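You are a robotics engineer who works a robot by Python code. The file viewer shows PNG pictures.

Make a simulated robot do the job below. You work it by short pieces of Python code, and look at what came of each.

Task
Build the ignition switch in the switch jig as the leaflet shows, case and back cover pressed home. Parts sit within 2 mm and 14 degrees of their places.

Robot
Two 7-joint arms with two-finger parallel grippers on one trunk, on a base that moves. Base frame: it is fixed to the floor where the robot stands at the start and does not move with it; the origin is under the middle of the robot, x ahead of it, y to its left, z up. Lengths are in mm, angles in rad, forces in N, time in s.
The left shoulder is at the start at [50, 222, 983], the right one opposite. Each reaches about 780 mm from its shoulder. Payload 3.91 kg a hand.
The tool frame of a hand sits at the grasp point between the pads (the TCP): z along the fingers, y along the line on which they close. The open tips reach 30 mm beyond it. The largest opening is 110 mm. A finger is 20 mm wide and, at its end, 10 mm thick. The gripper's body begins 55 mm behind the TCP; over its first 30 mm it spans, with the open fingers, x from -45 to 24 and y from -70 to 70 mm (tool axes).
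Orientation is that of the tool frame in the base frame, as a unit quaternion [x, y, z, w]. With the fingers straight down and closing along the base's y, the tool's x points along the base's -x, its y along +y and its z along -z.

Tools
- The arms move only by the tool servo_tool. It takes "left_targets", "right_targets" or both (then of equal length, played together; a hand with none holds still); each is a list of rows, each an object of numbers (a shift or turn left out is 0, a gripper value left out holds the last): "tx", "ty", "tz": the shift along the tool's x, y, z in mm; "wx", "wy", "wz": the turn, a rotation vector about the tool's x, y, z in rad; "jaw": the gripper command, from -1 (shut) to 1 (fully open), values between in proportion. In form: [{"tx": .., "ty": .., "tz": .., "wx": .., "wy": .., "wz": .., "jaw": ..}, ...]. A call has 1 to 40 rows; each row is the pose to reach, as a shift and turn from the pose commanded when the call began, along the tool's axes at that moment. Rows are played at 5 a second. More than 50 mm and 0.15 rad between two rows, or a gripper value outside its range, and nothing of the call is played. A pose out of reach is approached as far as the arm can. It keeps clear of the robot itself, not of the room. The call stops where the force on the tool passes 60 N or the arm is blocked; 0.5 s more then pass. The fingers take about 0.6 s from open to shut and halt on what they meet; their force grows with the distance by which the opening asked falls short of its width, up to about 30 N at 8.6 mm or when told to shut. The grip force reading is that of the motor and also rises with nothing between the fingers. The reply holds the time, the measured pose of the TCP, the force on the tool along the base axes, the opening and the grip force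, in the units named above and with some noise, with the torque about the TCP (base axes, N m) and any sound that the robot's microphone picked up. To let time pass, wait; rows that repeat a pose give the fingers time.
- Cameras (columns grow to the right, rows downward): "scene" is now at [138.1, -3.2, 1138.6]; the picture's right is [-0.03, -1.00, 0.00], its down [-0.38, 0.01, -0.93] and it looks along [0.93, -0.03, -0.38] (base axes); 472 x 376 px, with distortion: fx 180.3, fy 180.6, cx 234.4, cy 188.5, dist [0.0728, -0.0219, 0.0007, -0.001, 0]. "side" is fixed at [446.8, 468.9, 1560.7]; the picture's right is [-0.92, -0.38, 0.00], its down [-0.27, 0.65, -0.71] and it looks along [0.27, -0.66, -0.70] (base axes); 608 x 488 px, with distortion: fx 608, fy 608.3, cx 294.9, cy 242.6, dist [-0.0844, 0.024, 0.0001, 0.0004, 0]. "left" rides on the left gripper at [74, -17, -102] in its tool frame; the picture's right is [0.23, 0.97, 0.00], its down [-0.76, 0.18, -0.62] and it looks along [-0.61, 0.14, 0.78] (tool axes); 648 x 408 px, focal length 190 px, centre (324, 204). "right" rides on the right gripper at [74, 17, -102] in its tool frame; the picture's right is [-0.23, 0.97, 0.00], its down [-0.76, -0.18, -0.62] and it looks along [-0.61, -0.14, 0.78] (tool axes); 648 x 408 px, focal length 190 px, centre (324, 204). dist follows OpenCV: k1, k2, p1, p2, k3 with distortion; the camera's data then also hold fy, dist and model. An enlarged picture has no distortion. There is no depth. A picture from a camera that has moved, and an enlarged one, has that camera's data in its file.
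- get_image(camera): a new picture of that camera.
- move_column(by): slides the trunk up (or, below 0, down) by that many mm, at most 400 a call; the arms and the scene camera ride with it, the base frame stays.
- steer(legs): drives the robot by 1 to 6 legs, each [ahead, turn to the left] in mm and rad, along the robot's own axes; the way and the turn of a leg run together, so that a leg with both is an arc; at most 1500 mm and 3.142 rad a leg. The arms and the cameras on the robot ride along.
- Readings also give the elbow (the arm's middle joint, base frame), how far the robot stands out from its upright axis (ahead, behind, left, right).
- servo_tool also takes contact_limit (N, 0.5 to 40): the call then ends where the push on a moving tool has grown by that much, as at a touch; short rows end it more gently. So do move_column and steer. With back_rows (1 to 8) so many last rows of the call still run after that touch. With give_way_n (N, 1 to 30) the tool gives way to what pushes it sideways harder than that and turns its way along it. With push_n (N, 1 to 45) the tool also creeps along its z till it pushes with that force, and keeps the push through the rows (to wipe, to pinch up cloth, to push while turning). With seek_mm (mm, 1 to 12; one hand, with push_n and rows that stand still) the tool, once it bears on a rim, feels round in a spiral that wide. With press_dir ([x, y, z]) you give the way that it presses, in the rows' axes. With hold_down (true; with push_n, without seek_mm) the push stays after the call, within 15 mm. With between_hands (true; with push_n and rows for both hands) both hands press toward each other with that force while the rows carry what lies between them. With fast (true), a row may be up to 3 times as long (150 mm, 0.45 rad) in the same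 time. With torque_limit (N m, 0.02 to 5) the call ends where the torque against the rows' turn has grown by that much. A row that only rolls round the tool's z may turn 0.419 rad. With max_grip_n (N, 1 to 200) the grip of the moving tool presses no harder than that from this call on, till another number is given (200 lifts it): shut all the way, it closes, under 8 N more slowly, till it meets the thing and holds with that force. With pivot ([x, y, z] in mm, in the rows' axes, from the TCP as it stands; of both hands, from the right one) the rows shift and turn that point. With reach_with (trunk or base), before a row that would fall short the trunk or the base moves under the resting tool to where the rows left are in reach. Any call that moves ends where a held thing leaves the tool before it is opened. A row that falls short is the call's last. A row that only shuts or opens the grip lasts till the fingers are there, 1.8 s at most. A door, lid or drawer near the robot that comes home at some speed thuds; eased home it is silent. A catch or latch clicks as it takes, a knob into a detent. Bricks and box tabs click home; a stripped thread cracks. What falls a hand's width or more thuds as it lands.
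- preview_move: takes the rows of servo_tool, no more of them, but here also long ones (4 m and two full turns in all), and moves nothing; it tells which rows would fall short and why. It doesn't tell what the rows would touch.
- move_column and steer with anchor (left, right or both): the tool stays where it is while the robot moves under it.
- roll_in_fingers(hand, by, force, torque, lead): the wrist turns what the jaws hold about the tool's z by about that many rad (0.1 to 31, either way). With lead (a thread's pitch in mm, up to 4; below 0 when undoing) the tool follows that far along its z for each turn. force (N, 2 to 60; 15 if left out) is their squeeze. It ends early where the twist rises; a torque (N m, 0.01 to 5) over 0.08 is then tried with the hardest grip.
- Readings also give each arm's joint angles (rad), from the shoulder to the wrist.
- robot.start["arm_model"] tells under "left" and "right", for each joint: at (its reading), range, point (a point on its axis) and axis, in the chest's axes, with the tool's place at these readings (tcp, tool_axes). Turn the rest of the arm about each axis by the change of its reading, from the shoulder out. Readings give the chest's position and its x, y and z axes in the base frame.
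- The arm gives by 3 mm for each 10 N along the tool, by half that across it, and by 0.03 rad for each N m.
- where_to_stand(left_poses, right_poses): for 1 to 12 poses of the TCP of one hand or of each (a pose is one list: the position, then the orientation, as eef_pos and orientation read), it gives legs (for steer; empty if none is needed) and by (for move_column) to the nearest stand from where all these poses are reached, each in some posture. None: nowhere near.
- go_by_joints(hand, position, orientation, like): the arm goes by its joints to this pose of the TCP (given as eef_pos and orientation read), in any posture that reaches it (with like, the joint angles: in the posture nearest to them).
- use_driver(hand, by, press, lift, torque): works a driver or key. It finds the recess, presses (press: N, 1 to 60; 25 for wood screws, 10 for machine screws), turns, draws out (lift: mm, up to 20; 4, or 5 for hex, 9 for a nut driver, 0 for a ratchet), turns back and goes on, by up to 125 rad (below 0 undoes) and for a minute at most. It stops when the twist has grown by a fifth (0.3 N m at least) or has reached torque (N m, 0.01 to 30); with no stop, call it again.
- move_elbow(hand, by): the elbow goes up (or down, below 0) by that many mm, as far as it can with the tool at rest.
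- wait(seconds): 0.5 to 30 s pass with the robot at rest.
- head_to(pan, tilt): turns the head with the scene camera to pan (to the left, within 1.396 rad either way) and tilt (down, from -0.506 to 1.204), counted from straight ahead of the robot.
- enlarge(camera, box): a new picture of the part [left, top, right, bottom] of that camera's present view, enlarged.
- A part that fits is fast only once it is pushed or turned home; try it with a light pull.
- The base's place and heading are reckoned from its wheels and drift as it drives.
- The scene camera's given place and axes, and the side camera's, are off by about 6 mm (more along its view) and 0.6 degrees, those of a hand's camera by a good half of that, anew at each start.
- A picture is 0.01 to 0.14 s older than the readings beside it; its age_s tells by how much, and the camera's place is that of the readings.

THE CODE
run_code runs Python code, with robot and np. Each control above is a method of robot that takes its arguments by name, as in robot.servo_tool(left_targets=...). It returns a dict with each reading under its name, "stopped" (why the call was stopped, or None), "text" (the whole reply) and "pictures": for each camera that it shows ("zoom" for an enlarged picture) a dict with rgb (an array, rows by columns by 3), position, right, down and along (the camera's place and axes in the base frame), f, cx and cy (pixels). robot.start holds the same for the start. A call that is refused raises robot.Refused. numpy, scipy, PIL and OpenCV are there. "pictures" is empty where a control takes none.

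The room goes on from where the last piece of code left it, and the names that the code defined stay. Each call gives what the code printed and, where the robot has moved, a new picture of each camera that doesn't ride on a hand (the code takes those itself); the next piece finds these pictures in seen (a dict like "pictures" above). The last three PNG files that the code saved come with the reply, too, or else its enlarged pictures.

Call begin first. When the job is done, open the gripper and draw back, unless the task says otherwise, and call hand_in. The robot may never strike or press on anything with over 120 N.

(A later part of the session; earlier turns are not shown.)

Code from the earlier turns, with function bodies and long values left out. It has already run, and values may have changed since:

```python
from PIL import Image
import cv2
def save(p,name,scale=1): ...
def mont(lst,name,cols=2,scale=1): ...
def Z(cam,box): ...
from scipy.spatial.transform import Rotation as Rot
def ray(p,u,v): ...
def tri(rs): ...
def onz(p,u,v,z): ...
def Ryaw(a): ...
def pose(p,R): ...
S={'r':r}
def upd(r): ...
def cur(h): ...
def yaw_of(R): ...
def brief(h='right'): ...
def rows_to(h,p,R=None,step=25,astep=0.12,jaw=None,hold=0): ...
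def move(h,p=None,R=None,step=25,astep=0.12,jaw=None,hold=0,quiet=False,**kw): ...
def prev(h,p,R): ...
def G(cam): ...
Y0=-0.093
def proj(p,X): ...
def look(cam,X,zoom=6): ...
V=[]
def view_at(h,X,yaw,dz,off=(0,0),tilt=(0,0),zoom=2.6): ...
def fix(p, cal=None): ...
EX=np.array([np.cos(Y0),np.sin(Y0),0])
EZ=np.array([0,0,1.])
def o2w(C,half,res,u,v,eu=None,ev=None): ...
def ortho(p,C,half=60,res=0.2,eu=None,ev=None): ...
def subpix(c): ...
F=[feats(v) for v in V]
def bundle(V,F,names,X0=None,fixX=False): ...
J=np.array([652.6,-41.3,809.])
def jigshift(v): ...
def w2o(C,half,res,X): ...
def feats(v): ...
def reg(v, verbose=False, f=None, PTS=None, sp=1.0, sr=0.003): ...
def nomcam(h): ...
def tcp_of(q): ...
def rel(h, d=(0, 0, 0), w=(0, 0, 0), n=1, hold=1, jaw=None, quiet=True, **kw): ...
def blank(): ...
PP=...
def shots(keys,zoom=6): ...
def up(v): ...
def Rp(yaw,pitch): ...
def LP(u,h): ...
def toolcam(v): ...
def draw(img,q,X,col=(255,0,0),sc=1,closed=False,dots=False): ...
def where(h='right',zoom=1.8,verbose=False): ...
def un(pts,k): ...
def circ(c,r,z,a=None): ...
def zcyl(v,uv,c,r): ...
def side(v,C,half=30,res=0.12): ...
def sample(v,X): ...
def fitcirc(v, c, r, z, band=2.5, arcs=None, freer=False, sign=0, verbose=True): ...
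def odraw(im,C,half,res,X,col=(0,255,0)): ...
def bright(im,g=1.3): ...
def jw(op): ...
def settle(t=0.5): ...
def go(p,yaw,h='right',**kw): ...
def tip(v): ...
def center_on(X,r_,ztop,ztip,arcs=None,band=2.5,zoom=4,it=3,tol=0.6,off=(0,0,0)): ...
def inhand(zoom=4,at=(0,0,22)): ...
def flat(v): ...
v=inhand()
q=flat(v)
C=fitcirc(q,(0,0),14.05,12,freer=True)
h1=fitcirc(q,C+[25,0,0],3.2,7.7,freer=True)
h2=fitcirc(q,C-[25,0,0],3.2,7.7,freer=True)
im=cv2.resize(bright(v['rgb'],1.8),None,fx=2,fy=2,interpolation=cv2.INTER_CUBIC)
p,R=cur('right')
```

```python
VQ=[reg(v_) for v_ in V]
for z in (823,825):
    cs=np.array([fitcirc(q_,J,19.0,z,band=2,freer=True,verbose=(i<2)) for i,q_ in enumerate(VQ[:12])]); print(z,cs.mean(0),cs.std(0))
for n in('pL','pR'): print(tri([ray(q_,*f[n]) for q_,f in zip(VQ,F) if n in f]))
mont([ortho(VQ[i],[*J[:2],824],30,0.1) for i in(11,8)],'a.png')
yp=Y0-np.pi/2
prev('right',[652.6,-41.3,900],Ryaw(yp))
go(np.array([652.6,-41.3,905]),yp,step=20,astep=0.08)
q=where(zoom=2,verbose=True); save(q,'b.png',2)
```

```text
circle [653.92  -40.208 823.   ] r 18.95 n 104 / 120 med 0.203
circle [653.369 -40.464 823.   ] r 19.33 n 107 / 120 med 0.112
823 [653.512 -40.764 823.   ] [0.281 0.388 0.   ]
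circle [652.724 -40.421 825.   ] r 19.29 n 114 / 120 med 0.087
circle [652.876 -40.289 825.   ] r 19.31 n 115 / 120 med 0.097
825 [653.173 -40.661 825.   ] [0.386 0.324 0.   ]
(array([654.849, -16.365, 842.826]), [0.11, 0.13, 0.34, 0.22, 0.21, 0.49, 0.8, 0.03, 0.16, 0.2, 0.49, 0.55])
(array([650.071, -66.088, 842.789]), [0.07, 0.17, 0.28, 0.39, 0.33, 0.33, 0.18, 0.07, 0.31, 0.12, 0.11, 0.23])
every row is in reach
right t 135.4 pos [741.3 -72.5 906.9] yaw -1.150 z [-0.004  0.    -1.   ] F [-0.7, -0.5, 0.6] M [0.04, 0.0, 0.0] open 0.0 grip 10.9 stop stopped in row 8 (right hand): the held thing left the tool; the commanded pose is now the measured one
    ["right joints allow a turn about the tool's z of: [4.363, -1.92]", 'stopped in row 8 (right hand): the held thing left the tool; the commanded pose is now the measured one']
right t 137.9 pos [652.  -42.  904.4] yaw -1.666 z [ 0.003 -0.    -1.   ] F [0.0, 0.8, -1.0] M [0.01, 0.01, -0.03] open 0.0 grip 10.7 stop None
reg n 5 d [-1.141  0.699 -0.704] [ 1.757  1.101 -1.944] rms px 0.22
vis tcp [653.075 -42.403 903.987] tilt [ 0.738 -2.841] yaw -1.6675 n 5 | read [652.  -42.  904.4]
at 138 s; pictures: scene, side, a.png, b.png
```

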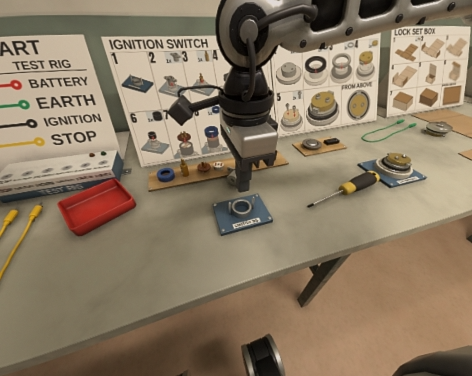

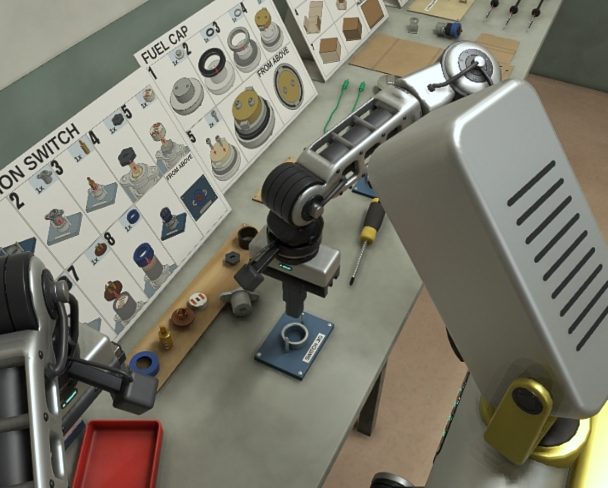

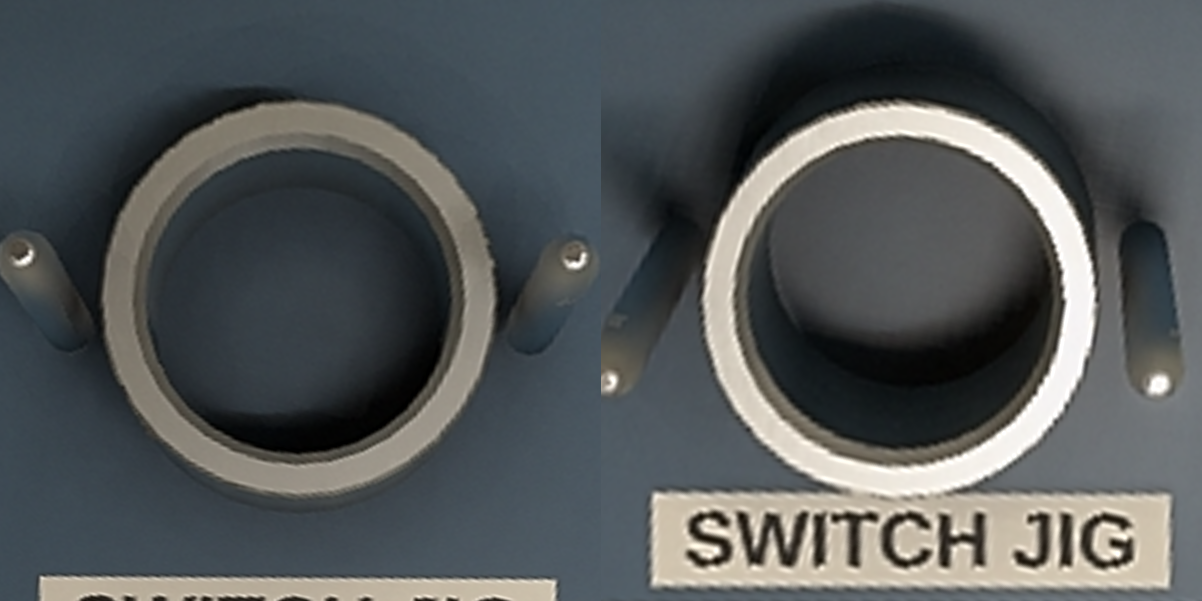

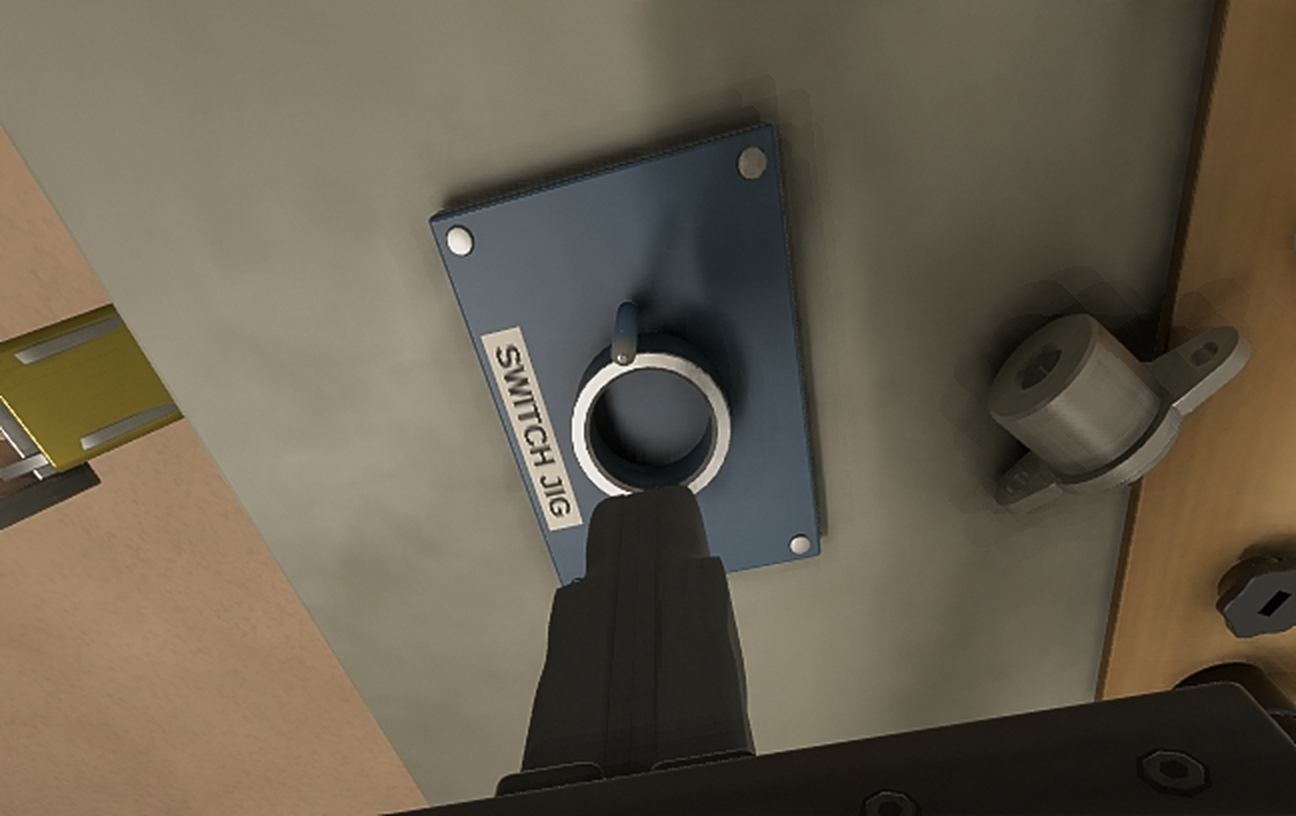

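```python
def go(p,yaw,h='right',**kw):
    R=Ryaw(yaw) if np.isscalar(yaw) else yaw
    r=move(h,p,R,quiet=True,hold=1,**kw)
    if r['stopped']: raise RuntimeError('stopped')
    settle()
    p1,R1=cur(h)
    if np.linalg.norm(p1-p)>2.2 or np.linalg.norm(Rot.from_matrix(R1.T@R).as_rotvec())>0.006:
        move(h,p,R,quiet=True,hold=1); settle()
    brief(h)
rel('right',jaw=1,hold=3)
Hc=np.array([765,-52,818.])
HV=[]
go(np.array([760,-60,920]),-1.3); HV.append(look('right',Hc,4))
go(np.array([780,-50,920]),Y0); HV.append(look('right',Hc,4)); w=look('right',PP['white'],1.6)
go(np.array([730,-45,925]),Rp(Y0,0.7)); HV.append(look('right',Hc,4))
HV.append(look('side',Hc,6))
mont([bright(up(x)) for x in HV[:3]]+[HV[3]],'a.png'); save({'rgb':up(w)},'b.png',2)
```

```text
right t 141.6 pos [759.3 -58.9 919.8] yaw -1.301 z [-0.002 -0.003 -1.   ] F [0.3, -1.4, -0.8] M [-0.01, -0.02, -0.01] open 109.6 grip 0.0 stop None
right t 144.7 pos [780.  -50.8 919.5] yaw -0.092 z [ 0.  0. -1.] F [-0.3, 0.0, -0.9] M [0.0, 0.0, 0.0] open 109.6 grip 0.1 stop None
right t 147.7 pos [729.5 -44.4 925.5] yaw -0.096 z [ 0.644 -0.061 -0.763] F [-0.4, -0.1, 0.2] M [-0.02, 0.01, 0.0] open 109.6 grip 0.1 stop None
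at 148 s; pictures: scene, side, a.png, b.png
```

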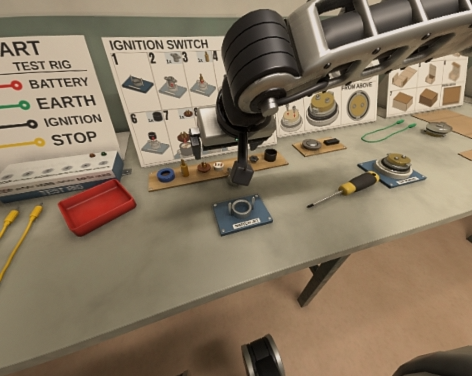

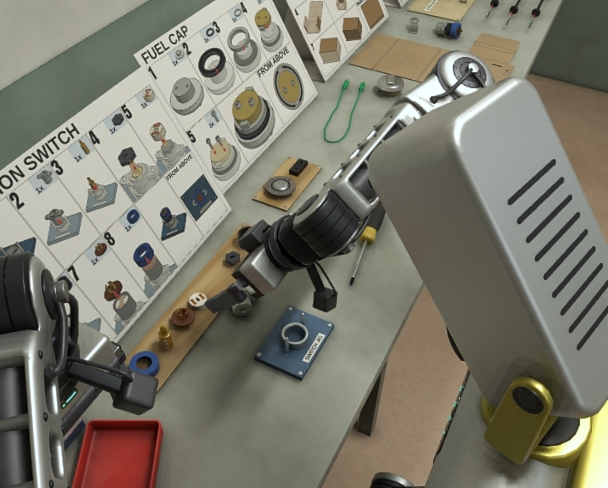

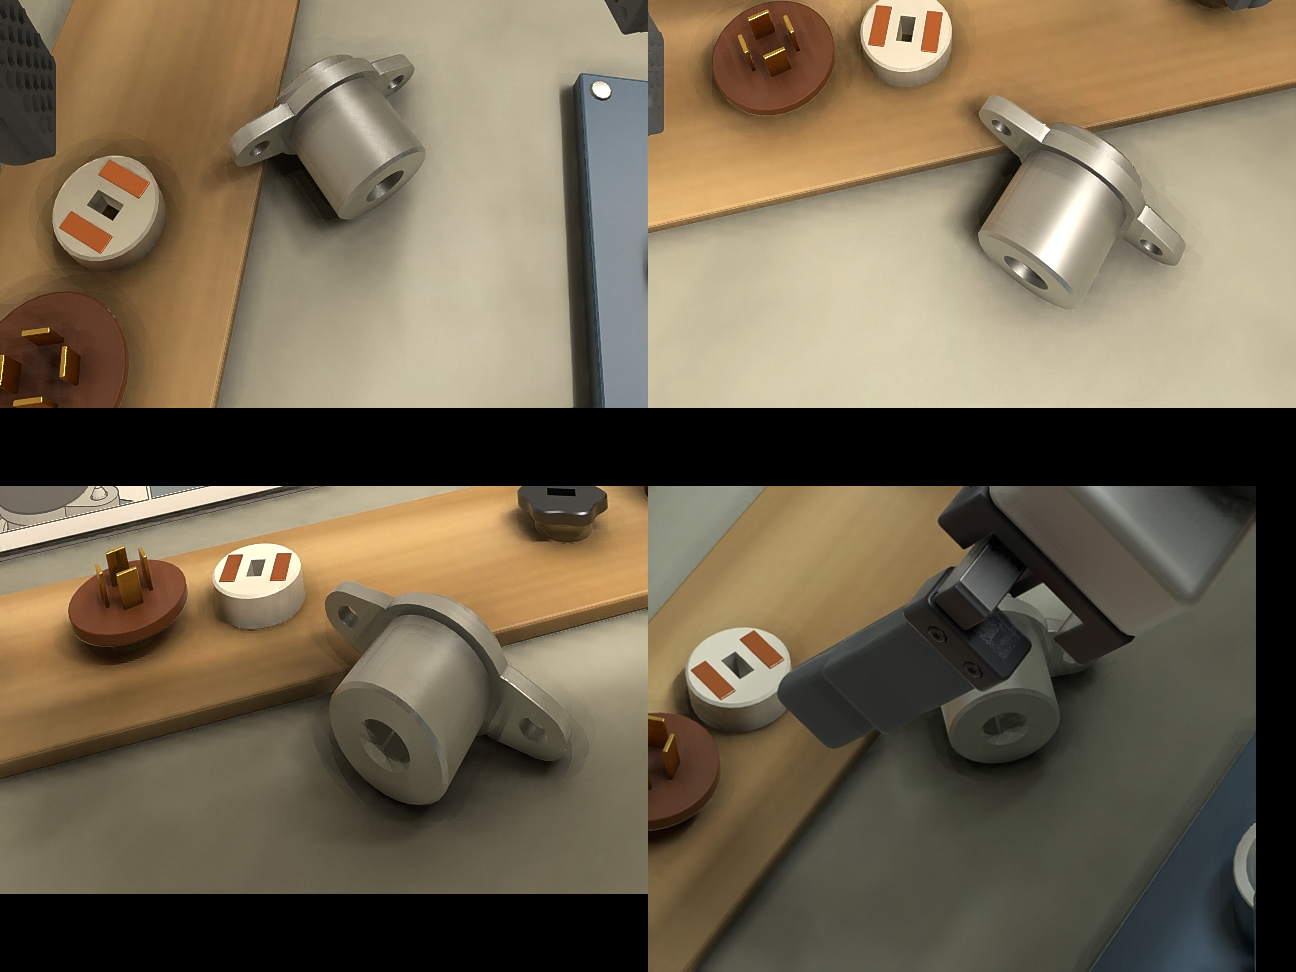

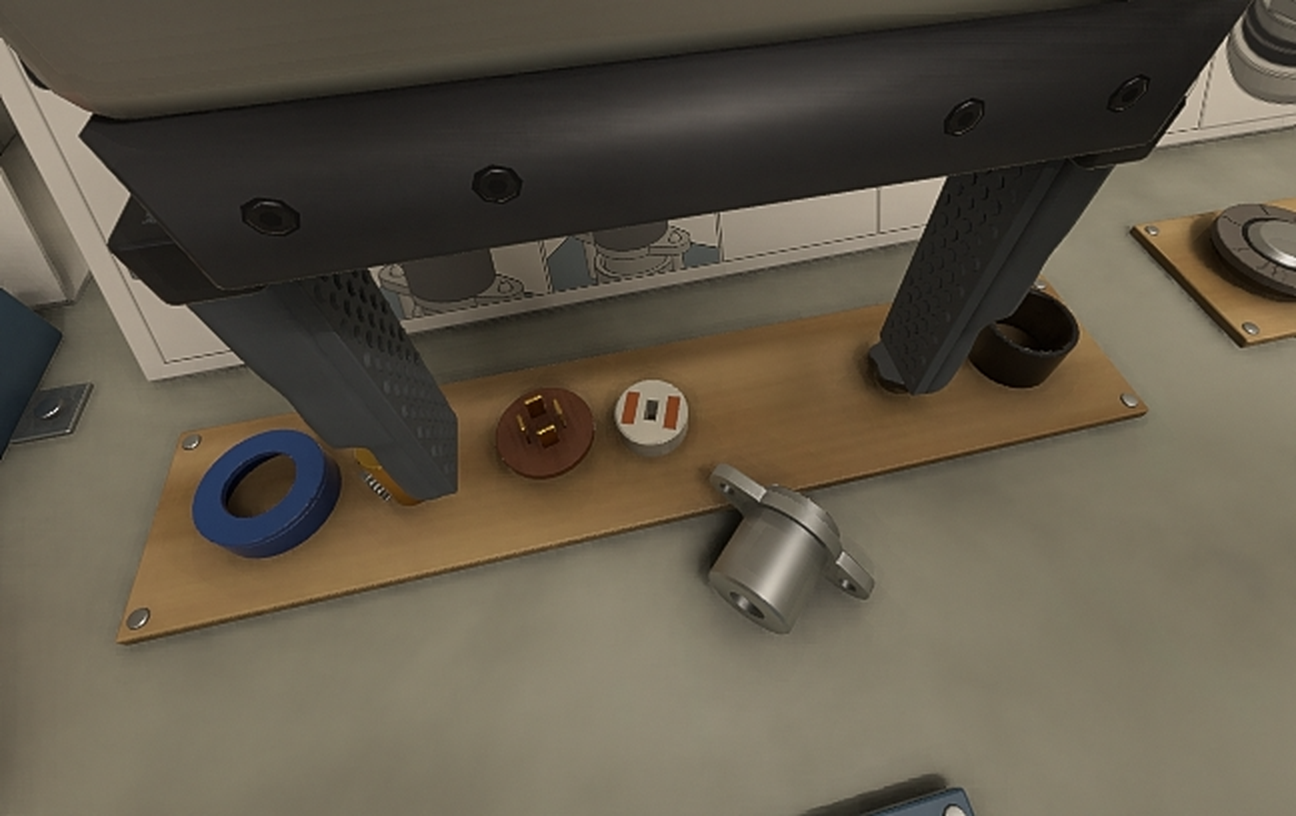

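```python
def un2(pt,k): return (647-(pt[0]-648*(k%2)),407-(pt[1]-486*(k//2)))
obs={'bot':[(386,185),(1026,271),(388,742)],'eL':[(261,150),(1002,127),(348,617)],'eR':[(398,76),(1151,247),(532,730)]}
HP={}
for n,l in obs.items():
    HP[n],e=tri([ray(fix(HV[k_]),*un2(l[k_],k_)) for k_ in range(3)]); print(n,HP[n],e)
m=(HP['eL']+HP['eR'])/2; a_=m-HP['bot']; e_=HP['eL']-HP['eR']
print('mid',m,'len',np.linalg.norm(a_),'axis',a_/np.linalg.norm(a_),'ear',np.linalg.norm(e_),e_/np.linalg.norm(e_),'dot',a_@e_/np.linalg.norm(a_)/np.linalg.norm(e_))
ax=a_/np.linalg.norm(a_); ee=e_-ax*(e_@ax); ee/=np.linalg.norm(ee); RH=np.stack([ee,np.cross(ax,ee),ax],1); PH=HP['bot']
def hmodel():
    return [circ((0,0),14.8,0.7),circ((0,0),6,0),circ((0,0),17.6,25.7),circ((0,0),17.6,30.4),circ((25,0),3.1,25.7),circ((-25,0),3.1,25.7),circ((25,0),7,25.7),circ((-25,0),7,25.7)]
ims=[]
for x in HV[:3]:
    im=bright(x['rgb'])
    for c_ in hmodel(): draw(im,fix(x),PH+c_@RH.T,(0,255,0))
    ims.append(im[::-1,::-1])
mont(ims,'a.png')
print([round((PH+c_@RH.T)[:,2].min(),1) for c_ in hmodel()])
```

```text
bot [747.812 -59.282 815.144] [0.88, 1.03, 0.53]
eL [782.353 -65.11  821.334] [0.73, 1.16, 0.51]
eR [743.953 -93.846 809.056] [1.26, 0.99, 1.07]
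mid [763.153 -79.478 815.195] len 25.362268047835823 axis [ 0.605 -0.796  0.002] ear 49.50845766529028 [0.776 0.58  0.248] dot 0.0074876614910023625
[np.float64(800.3), np.float64(809.1), np.float64(797.6), np.float64(797.6), np.float64(818.3), np.float64(805.9), np.float64(814.4), np.float64(802.0)]
at 148 s; pictures: a.png
```

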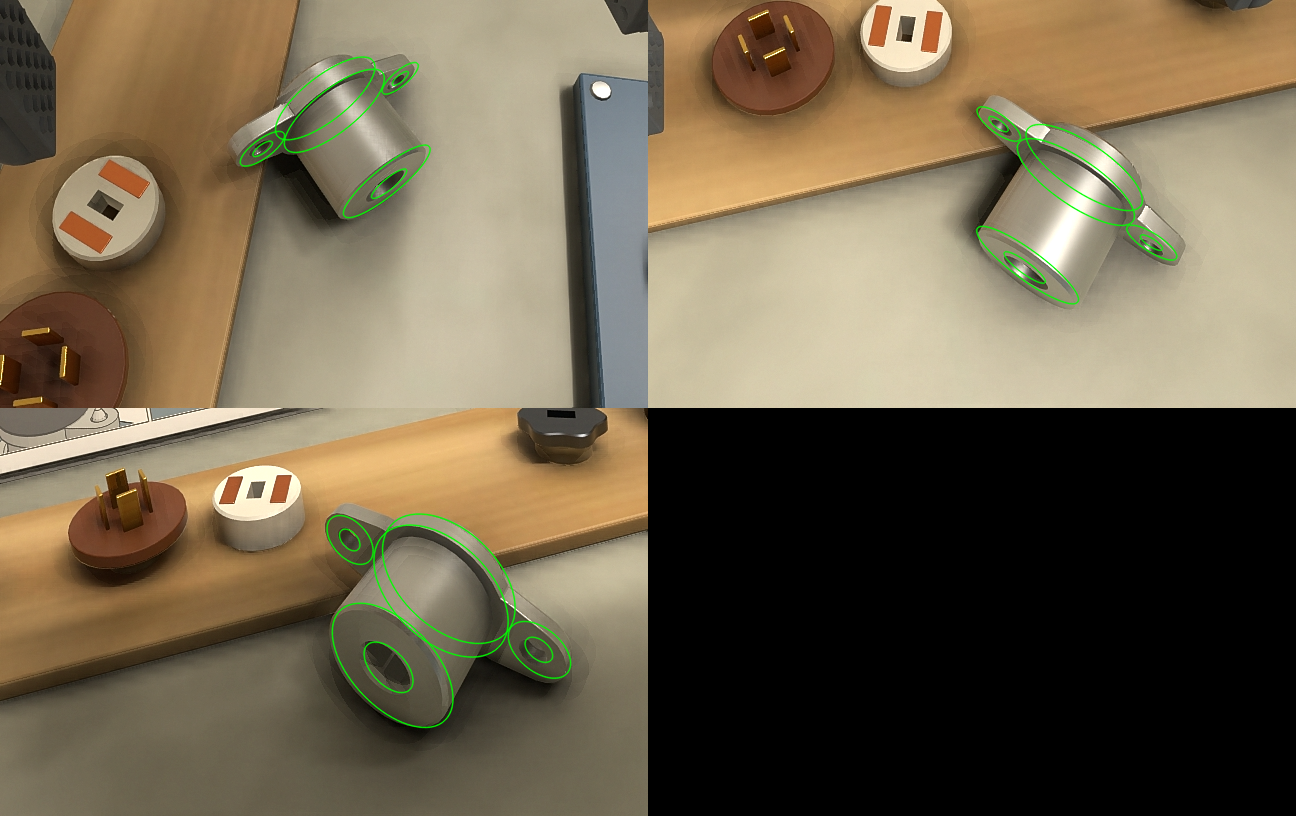

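```python
sd=dict(seen['side']); sd0=robot.start['pictures']['side']
off=onz(sd0,294,333,824)-[652.6,-41.2,824]; print('side offset',off)
for n,uv,z in [('sd tip',(351,284),803),('handle0',(367,238),812),('handle1',(378,203),815),('tray a',(160,422),822),('tray b',(88,420),822),('tray c',(155,487),822),('capjig',(402,206),809),('capjig2',(352,190),809)]: print(n,onz(sd0,*uv,z)-off)
def Rgrip(ax,th,roll):
    n=Rot.from_rotvec(ax*roll).apply([0,0,1.]); z=-np.cos(th)*n-np.sin(th)*ax; x=np.cos(th)*ax-np.sin(th)*n
    return np.stack([x,np.cross(z,x),z],1)
ax=np.array([ax[0],ax[1],0]);ax/=np.linalg.norm(ax)
for s in(1,-1): print(s,Rgrip(ax,0.436,s*0.175)[:,1]@ee)
```

```text
side offset [ 6.863 -1.341  0.   ]
sd tip [ 609.7   -185.135  803.   ]
handle0 [ 616.289 -291.05   812.   ]
handle1 [ 625.01  -385.927  815.   ]
tray a [762.51 164.16 822.  ]
tray b [854.289 200.393 822.   ]
tray c [721.622 244.638 822.   ]
capjig [ 582.165 -401.936  809.   ]
capjig2 [ 684.179 -410.375  809.   ]
1 -0.9971426302548888
-1 -0.9107860034821579
at 148 s; pictures: none, as the robot has not moved
```

```python
Rg=Rgrip(ax,0.436,0.122); Gp=PH+7.5*ax; Gp[2]=814.8
Tg=Gp+(4.5-30)*Rg[:,2]; print(Tg,Rg,yaw_of(Rg))
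move('right',[740,-70,935],Ryaw(-0.5),quiet=True,jaw=jw(41))
move('right',[750,-70,935],Ryaw(-2.2),quiet=True)
move('right',[755,-70,935],Ryaw(-4.0),quiet=False)
prev('right',Tg-50*Rg[:,2],Rg); prev('right',Tg,Rg)
go(Tg-50*Rg[:,2],Rg)
print(S['r']['right_joint angles'],S['r']['right_elbow'])
def hshow(v,PH,RH,sc=2,extra=()):
    im=cv2.resize(bright(v['rgb']),None,fx=sc,fy=sc,interpolation=cv2.INTER_CUBIC)
    for c_ in [circ((0,0),14.05,34.7),circ((0,0),9.3,34.7),circ((0,0),17.6,30.4),circ((25,0),3.1,30.4),circ((-25,0),3.1,30.4),circ((0,0),14.8,0.7)]: draw(im,fix(v),PH+c_@RH.T,(0,255,0),sc)
    for X in extra: draw(im,fix(v),X,(255,0,0),sc)
    return im
v=look('right',Gp+10*ax,4); Image.fromarray(hshow(v,PH,RH)).save('a.png')
```

```text
[756.623 -75.531 837.743] [[ 0.589 -0.79  -0.168]
 [-0.691 -0.6    0.403]
 [-0.419 -0.122 -0.9  ]] 2.2770798867857196
right t 156.4 pos [755.6 -69.7 933.7] yaw 2.283 z [-0.005  0.004 -1.   ] F [0.1, -0.1, -0.4] M [-0.01, 0.02, 0.01] open 41.6 grip 0.1 stop None
    ["right joints allow a turn about the tool's z of: [1.571, -4.712]"]
every row is in reach
every row is in reach
right t 158.1 pos [765.3 -95.6 883.2] yaw 2.280 z [-0.166  0.404 -0.9  ] F [-0.4, -0.2, 1.1] M [-0.04, -0.03, 0.02] open 41.6 grip 0.1 stop None
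[2.056, 0.642, -2.117, 1.398, -0.689, 1.375, 1.333] [540.0, -295.9, 1087.4]
at 158 s; pictures: scene, side, a.png
```

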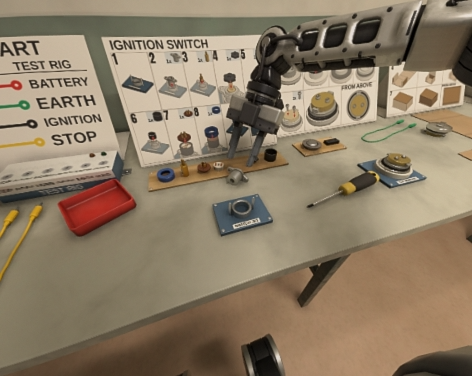

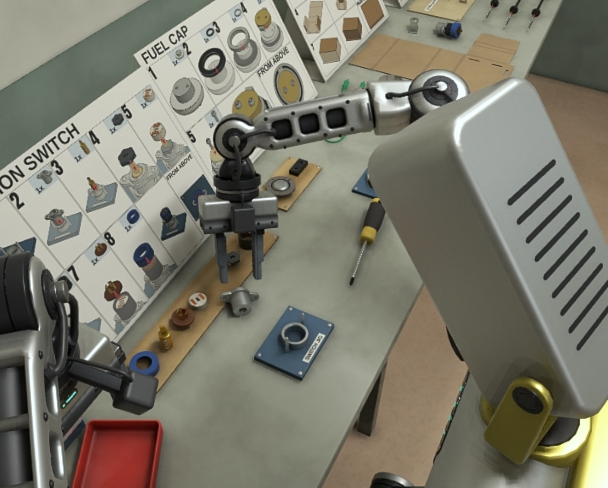

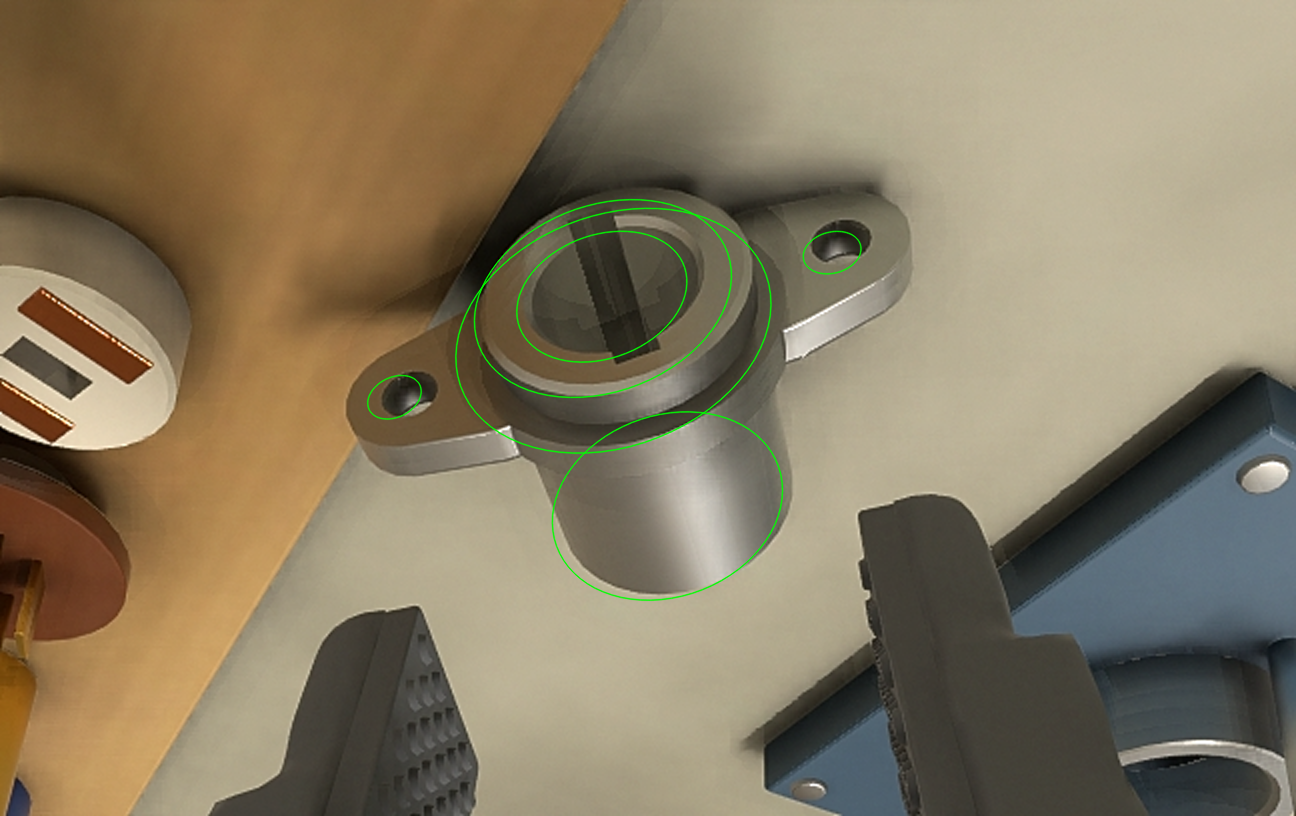

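```python
dd=1.3*Rg[:,1]*[1,1,0]+0.7*ax; PH=PH+dd; Gp=Gp+dd; Tg=Tg+dd
def fingers(v):
    p,R=tcp_of(fix(v)); o=S['r']['right_opening']/2
    return [p+np.array([[10,s*o,0],[10,s*o,30],[-10,s*o,30],[-10,s*o,0]])@R.T for s in(1,-1)]
move('right',Tg-22*Rg[:,2],Rg,step=6,hold=1);settle()
v=look('right',Gp+10*ax,4); im1=hshow(v,PH,RH,1.2)
p,R=tcp_of(fix(v)); d=Tg-p; print('to go (tool)',R.T@d)
rel('right',d,n=11,hold=1,contact_limit=4,quiet=False);settle()
v=look('right',Gp+10*ax,4); im2=hshow(v,PH,RH,1.2)
p,R=tcp_of(fix(v)); d=Tg-p; print('to go (tool)',R.T@d)
mont([im1,im2,look('side',Gp),look('scene',Gp)],'a.png')
```

```text
right t 159.4 pos [758.9 -86.3 856.9] yaw 2.280 z [-0.166  0.404 -0.9  ] F [-0.1, 0.1, -0.2] M [-0.04, -0.01, -0.02] open 41.6 grip 0.0 stop None
    ["right joints allow a turn about the tool's z of: [1.92, -4.538]"]
to go (tool) [-0.912 -0.413 23.704]
right t 162.6 pos [754.8 -75.  837.2] yaw 2.283 z [-0.166  0.403 -0.9  ] F [0.5, -0.2, -0.1] M [-0.02, 0.0, 0.0] open 41.6 grip 0.1 stop None
    ["right joints allow a turn about the tool's z of: [1.745, -4.538]"]
to go (tool) [ 0.502 -0.258 -1.397]
at 163 s; pictures: scene, side, a.png
```

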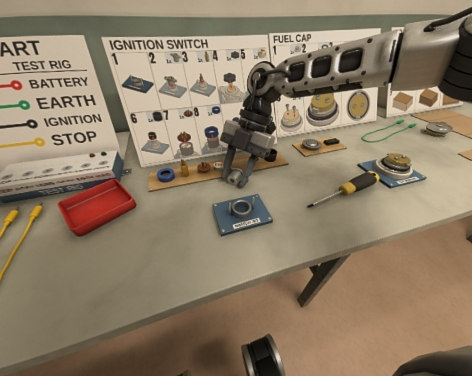

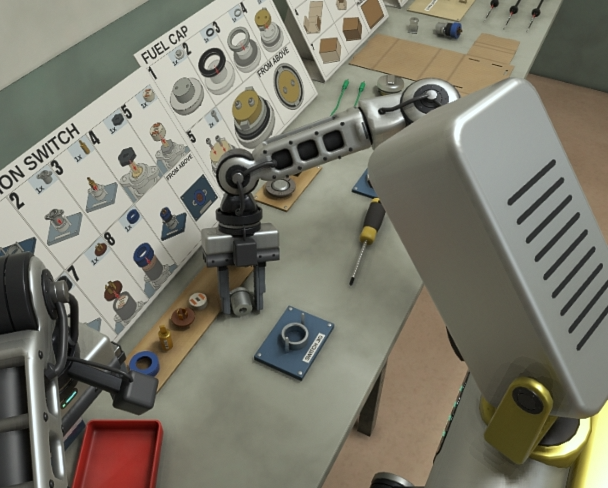

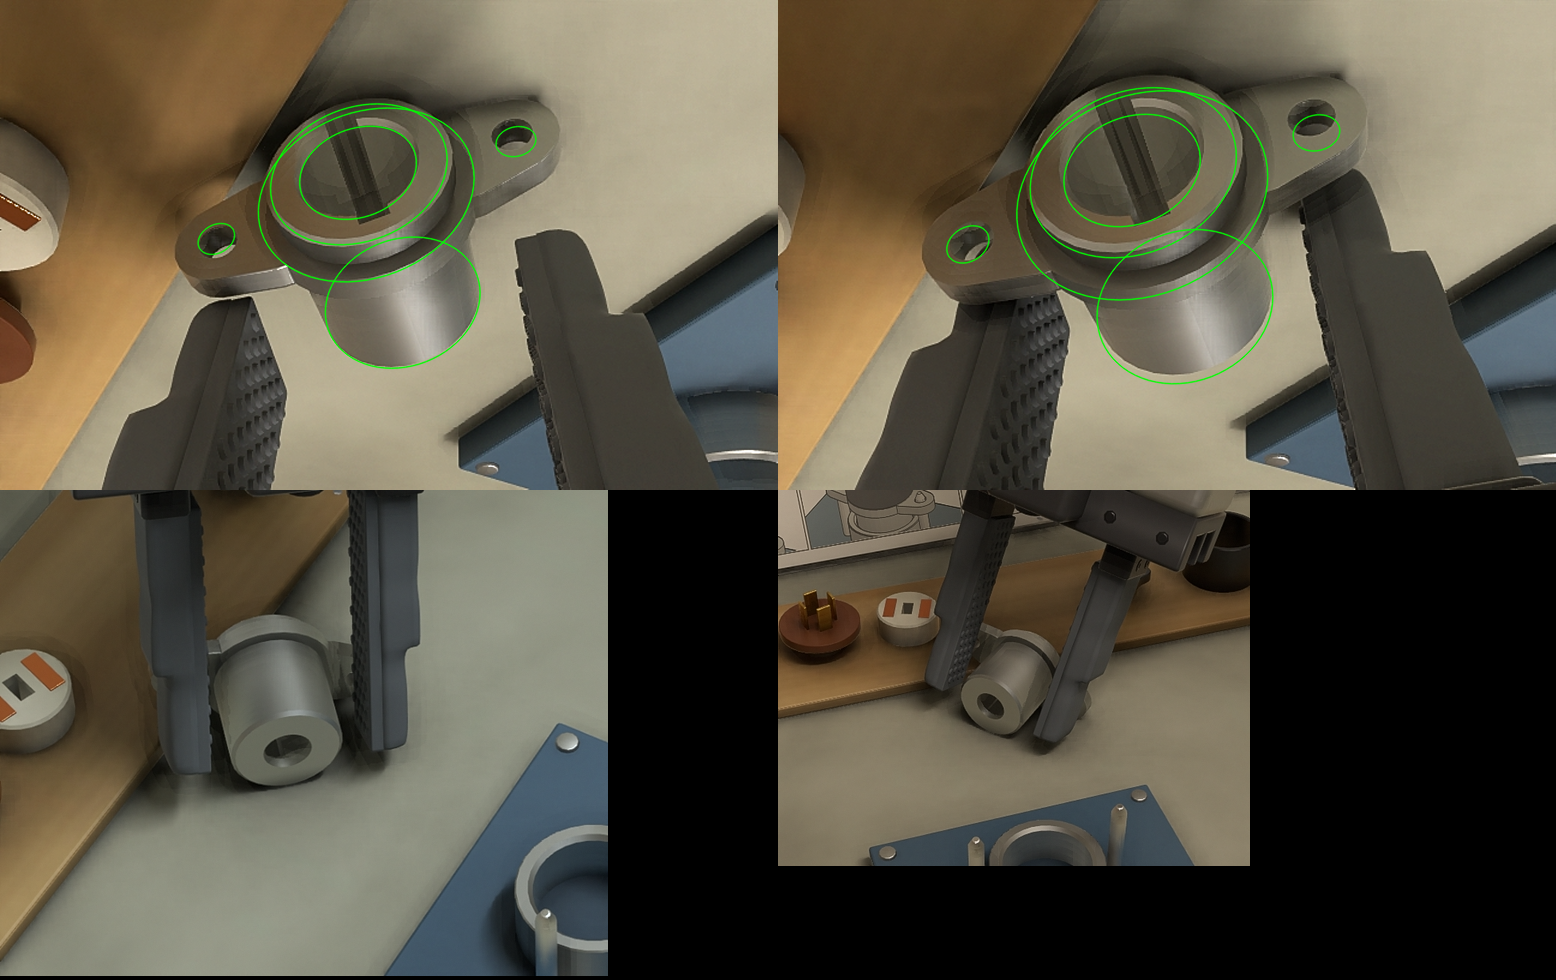

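```python
rel('right',0.7*Rg[:,0])
for f_ in (5,10,15):
    rel('right',jaw=-1,hold=3,max_grip_n=f_); settle(); print(f_,S['r']['right_opening'],S['r']['right_gripper_force'],S['r']['right_wrist_force'])
v0=inhand(4,(5,0,20))
rel('right',(0,0,6),n=4,quiet=False)
for i in range(3):
    settle(1.5); print(S['r']['right_opening'],S['r']['right_gripper_force'],S['r']['right_wrist_force'])
v1=inhand(4,(5,0,20))
mont([bright(v0['rgb']),bright(v1['rgb']),look('side',Gp),look('scene',Gp)],'a.png')
```

```text
5 29.8 3.6 [0.1, -0.6, 0.5]
10 30.0 8.5 [-0.5, 0.1, -0.5]
15 29.7 13.8 [0.6, 0.3, 0.2]
right t 170.2 pos [756.5 -75.3 842.9] yaw 2.277 z [-0.171  0.397 -0.902] F [-0.7, -0.1, -0.4] M [0.01, -0.02, 0.01] open 29.7 grip 14.2 stop None
    ["right joints allow a turn about the tool's z of: [1.745, -4.538]"]
29.7 14.5 [-0.3, -0.3, -0.1]
29.7 14.2 [-0.4, -1.1, -0.8]
29.7 14.8 [-0.5, -0.4, -2.0]
at 175 s; pictures: scene, side, a.png
```

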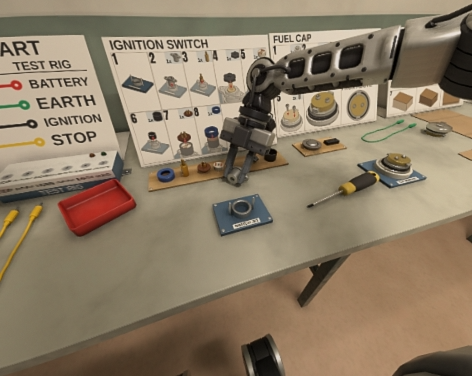

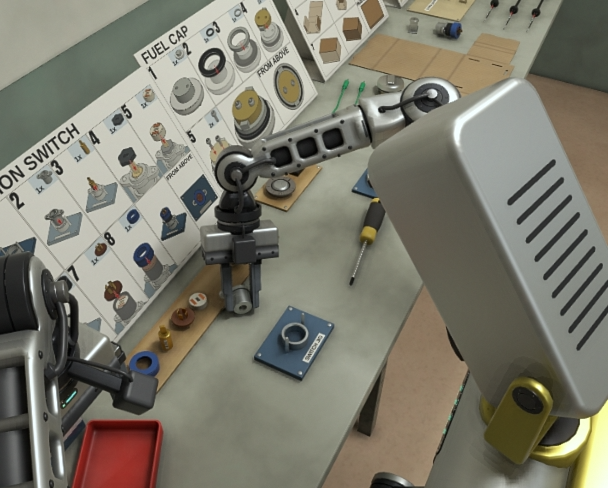

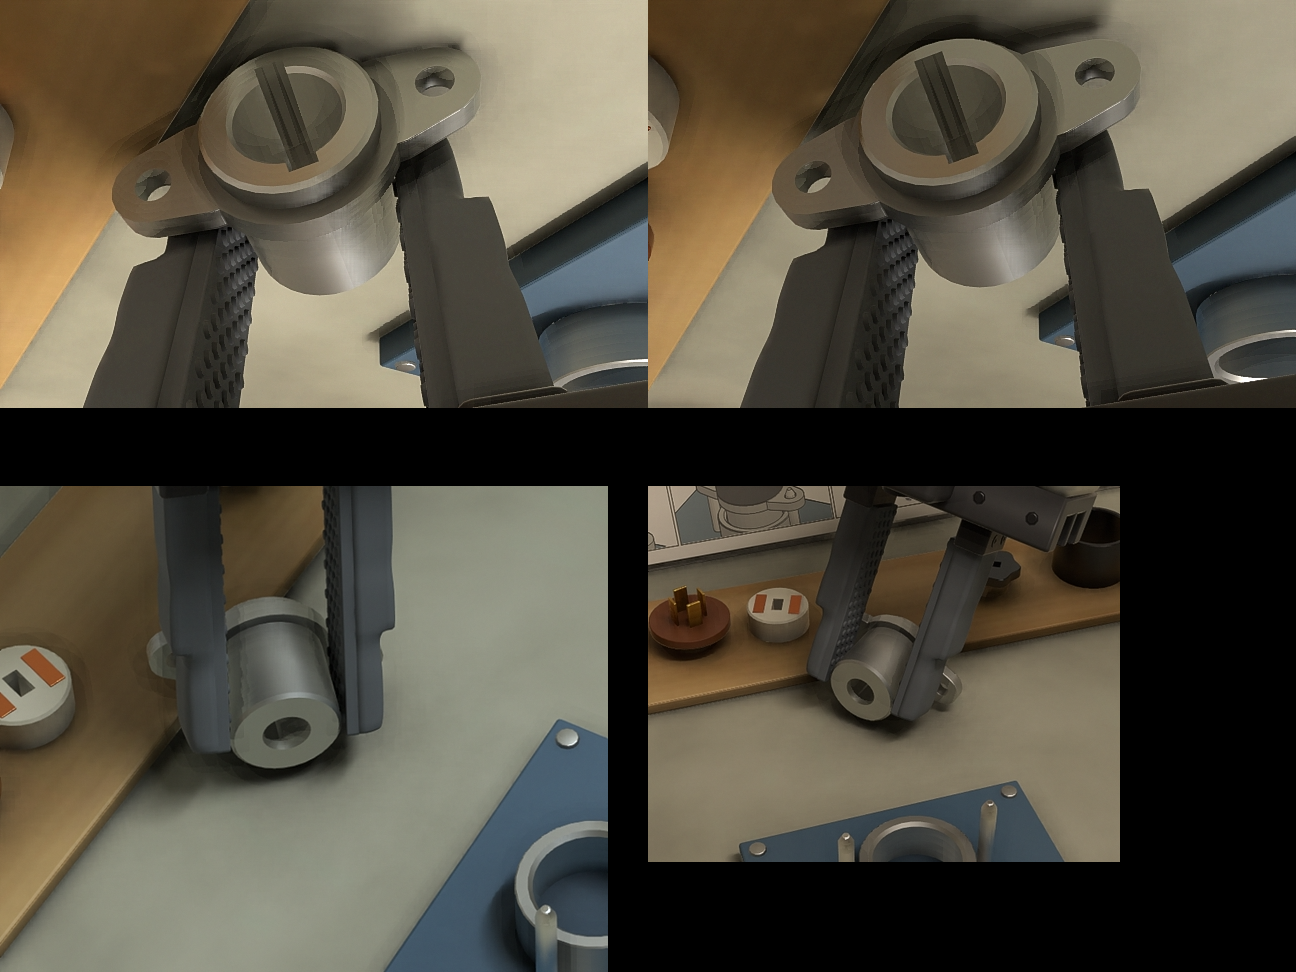

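```python
def path_rows(h,piv,Pw,R1,n):
    # the point piv (tool axes) goes straight to Pw while the tool turns to R1
    p0,R0=cur(h); piv=np.array(piv,float); P0_=p0+R0@piv; w=Rot.from_matrix(R0.T@R1).as_rotvec(); rows=[];poses=[]
    for i in range(1,n+1):
        s=i/n; s=s*s*(3-2*s)*0.5+s*0.5
        R=R0@Rot.from_rotvec(w*s).as_matrix(); p=P0_+(np.array(Pw)-P0_)*s-R@piv; t=R0.T@(p-p0)
        rows.append(dict(zip(('tx','ty','tz','wx','wy','wz'),map(float,np.r_[t,w*s])))); poses.append((p,R))
    return rows,poses
def pmove(piv,Pw,R1,n,h='right',**kw):
    rows,_=path_rows(h,piv,Pw,R1,n); r=upd(robot.servo_tool(**{h+'_targets':rows+rows[-1:]},**kw)); brief(h)
    if r['stopped'] and 'contact_limit' not in kw: raise RuntimeError('stopped')
    return r
piv=np.array([0,0,25.5])
Ht=np.concatenate([(PH+c_@RH.T-Tg)@Rg for c_ in hmodel()])
body=np.array([[x,y,z] for x in(-45,24) for y in(-70,70) for z in(-55,-85)]+[[x,y,30] for x in(-10,10) for y in(-25,25)],float)
phi=np.radians(34); zf=EX*np.cos(phi)-EZ*np.sin(phi); xf=EX*np.sin(phi)+EZ*np.cos(phi); Rf=np.stack([xf,np.cross(zf,xf),zf],1)
pmove(piv,[742,-165,826],Rg,16)
rows,poses=path_rows('right',piv,[742,-170,824],Rf,32)
for p,R in poses[3::4]: print('hous min z %.1f'%(p+Ht@R.T)[:,2].min(),'body',(p+body[:8]@R.T)[np.argmin((p+body[:8]@R.T)[:,2])],'tips %.1f'%(p+body[8:]@R.T)[:,2].min())
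print(robot.preview_move(right_targets=rows)['text'])
blank()
```

```text
right t 178.2 pos [ 744.3 -175.2  849.1] yaw 2.283 z [-0.168  0.404 -0.899] F [0.1, 0.6, -1.4] M [-0.03, 0.02, 0.03] open 29.7 grip 14.4 stop None
    ["right joints allow a turn about the tool's z of: [1.92, -4.363]"]
hous min z 810.9 body [ 711.722 -254.343  882.761] tips 814.7
hous min z 810.0 body [ 709.651 -251.521  886.436] tips 815.0
hous min z 809.5 body [ 650.665 -207.178  885.899] tips 815.0
hous min z 809.7 body [ 644.611 -209.89   873.17 ] tips 812.8
hous min z 810.6 body [ 641.201 -214.612  859.855] tips 811.7
hous min z 812.2 body [ 640.589 -220.567  847.677] tips 811.6
hous min z 813.8 body [ 641.985 -226.528  838.03 ] tips 812.3
hous min z 815.0 body [656.997 -91.768 831.708] tips 813.2
every row is in reach
at 178 s; pictures: scene, side, none.png
```

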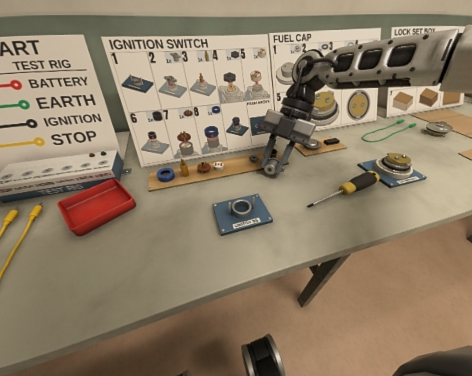

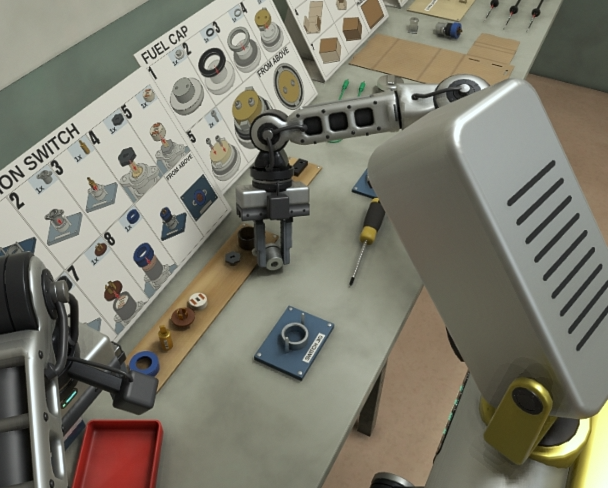

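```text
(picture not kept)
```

```python
R0=cur('right')[1]; Rm=R0@Rot.from_rotvec(Rot.from_matrix(R0.T@Rf).as_rotvec()*0.6).as_matrix()
pmove(piv,[742,-176,824],Rm,24)
print(S['r']['right_elbow'])
pmove(piv,[742,-178,823],Rf,18)
print(S['r']['right_elbow'],S['r']['right_joint angles']); settle()
v=inhand(4,(5,0,20))
mont([bright(up(v)),look('side',[742,-178,823],5),look('side',[690,-160,840],2.5),look('scene',[690,-160,840],3)],'a.png')
```

```text
right t 183.6 pos [ 731.8 -176.4  844.4] yaw 2.657 z [ 0.448  0.008 -0.894] F [-1.0, -0.5, -0.8] M [0.01, 0.03, -0.04] open 29.7 grip 14.2 stop None
    ["right joints allow a turn about the tool's z of: [1.571, -4.363]"]
[446.7, -378.1, 1063.6]
right t 187.5 pos [ 720.4 -176.4  838.8] yaw 3.057 z [ 0.829 -0.077 -0.554] F [0.4, 0.2, -0.1] M [-0.01, 0.02, 0.0] open 29.7 grip 14.1 stop None
    ["right joints allow a turn about the tool's z of: [1.571, -4.712]"]
[416.4, -400.3, 1014.8] [1.93, 1.23, -2.147, 2.44, -2.707, 1.126, 1.566]
at 188 s; pictures: scene, side, a.png
```

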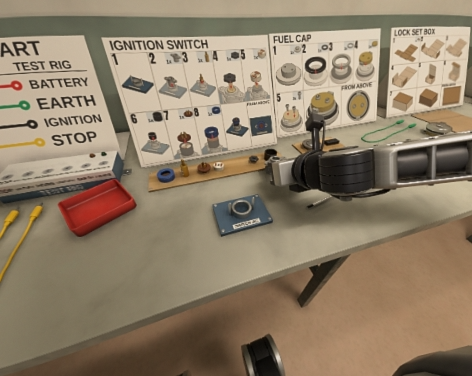

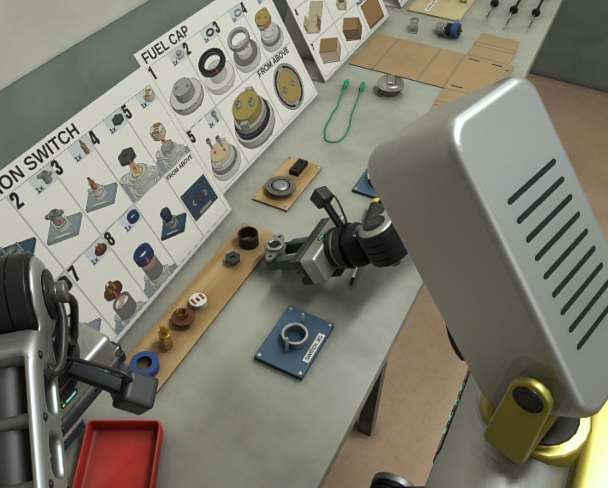

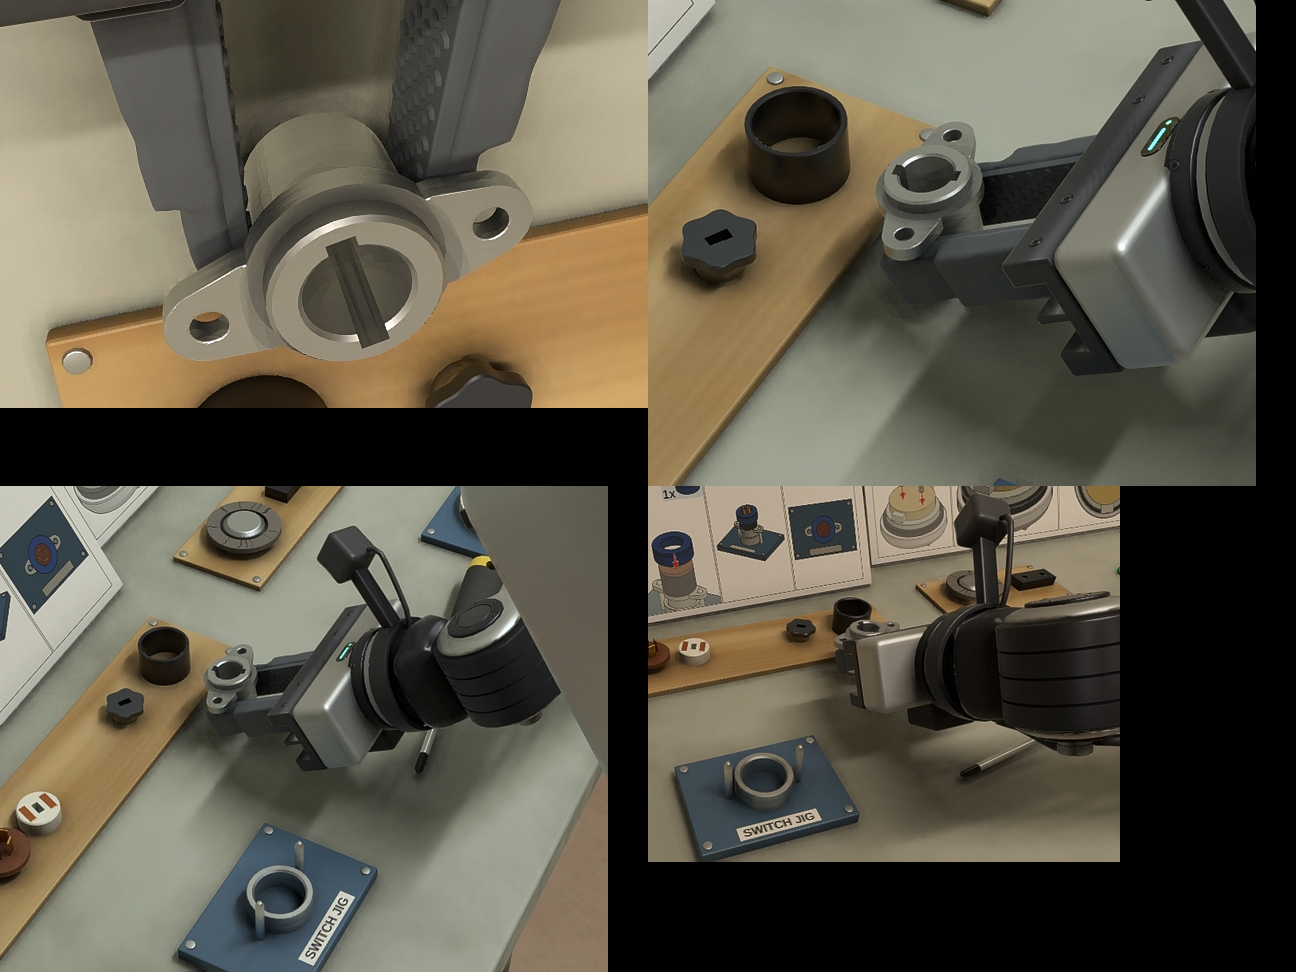

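```python
rel('right',(-4,0,0))
r=rel('right',(0,0,-16),n=16,hold=0,contact_limit=2.5,quiet=False); settle(); brief()
p,R=cur('right'); print('hous min',(p+Ht@R.T)[:,2].min(),'tips',(p+body[8:]@R.T)[:,2].min(),'body',(p+body[:8]@R.T)[:,2].min())
v=inhand(4,(5,0,20))
mont([bright(up(v)),look('side',[742,-178,815],6),look('side',[690,-160,830],3),look('scene',[690,-160,830],4)],'a.png')
```

```text
right t 192.3 pos [ 717.2 -175.6  824.9] yaw 3.054 z [ 0.829 -0.083 -0.553] F [-0.5, -0.5, -0.5] M [0.0, -0.02, -0.01] open 29.7 grip 14.2 stop stopped in row 16 (right hand): the force on the tool changed by as much as was asked; the commanded pose now lies on the row's line, as far along as the tool got
    ["right joints allow a turn about the tool's z of: [1.571, -4.712]", "stopped in row 16 (right hand): the force on the tool changed by as much as was asked; the commanded pose now lies on the row's line, as far along as the tool got"]
right t 192.9 pos [ 717.2 -175.6  824.9] yaw 3.054 z [ 0.829 -0.083 -0.553] F [-0.8, -1.0, 0.5] M [0.0, 0.01, -0.01] open 29.7 grip 13.9 stop None
hous min 801.9444126435566 tips 799.8469629511051 body 817.44778937258
at 193 s; pictures: scene, side, a.png
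```

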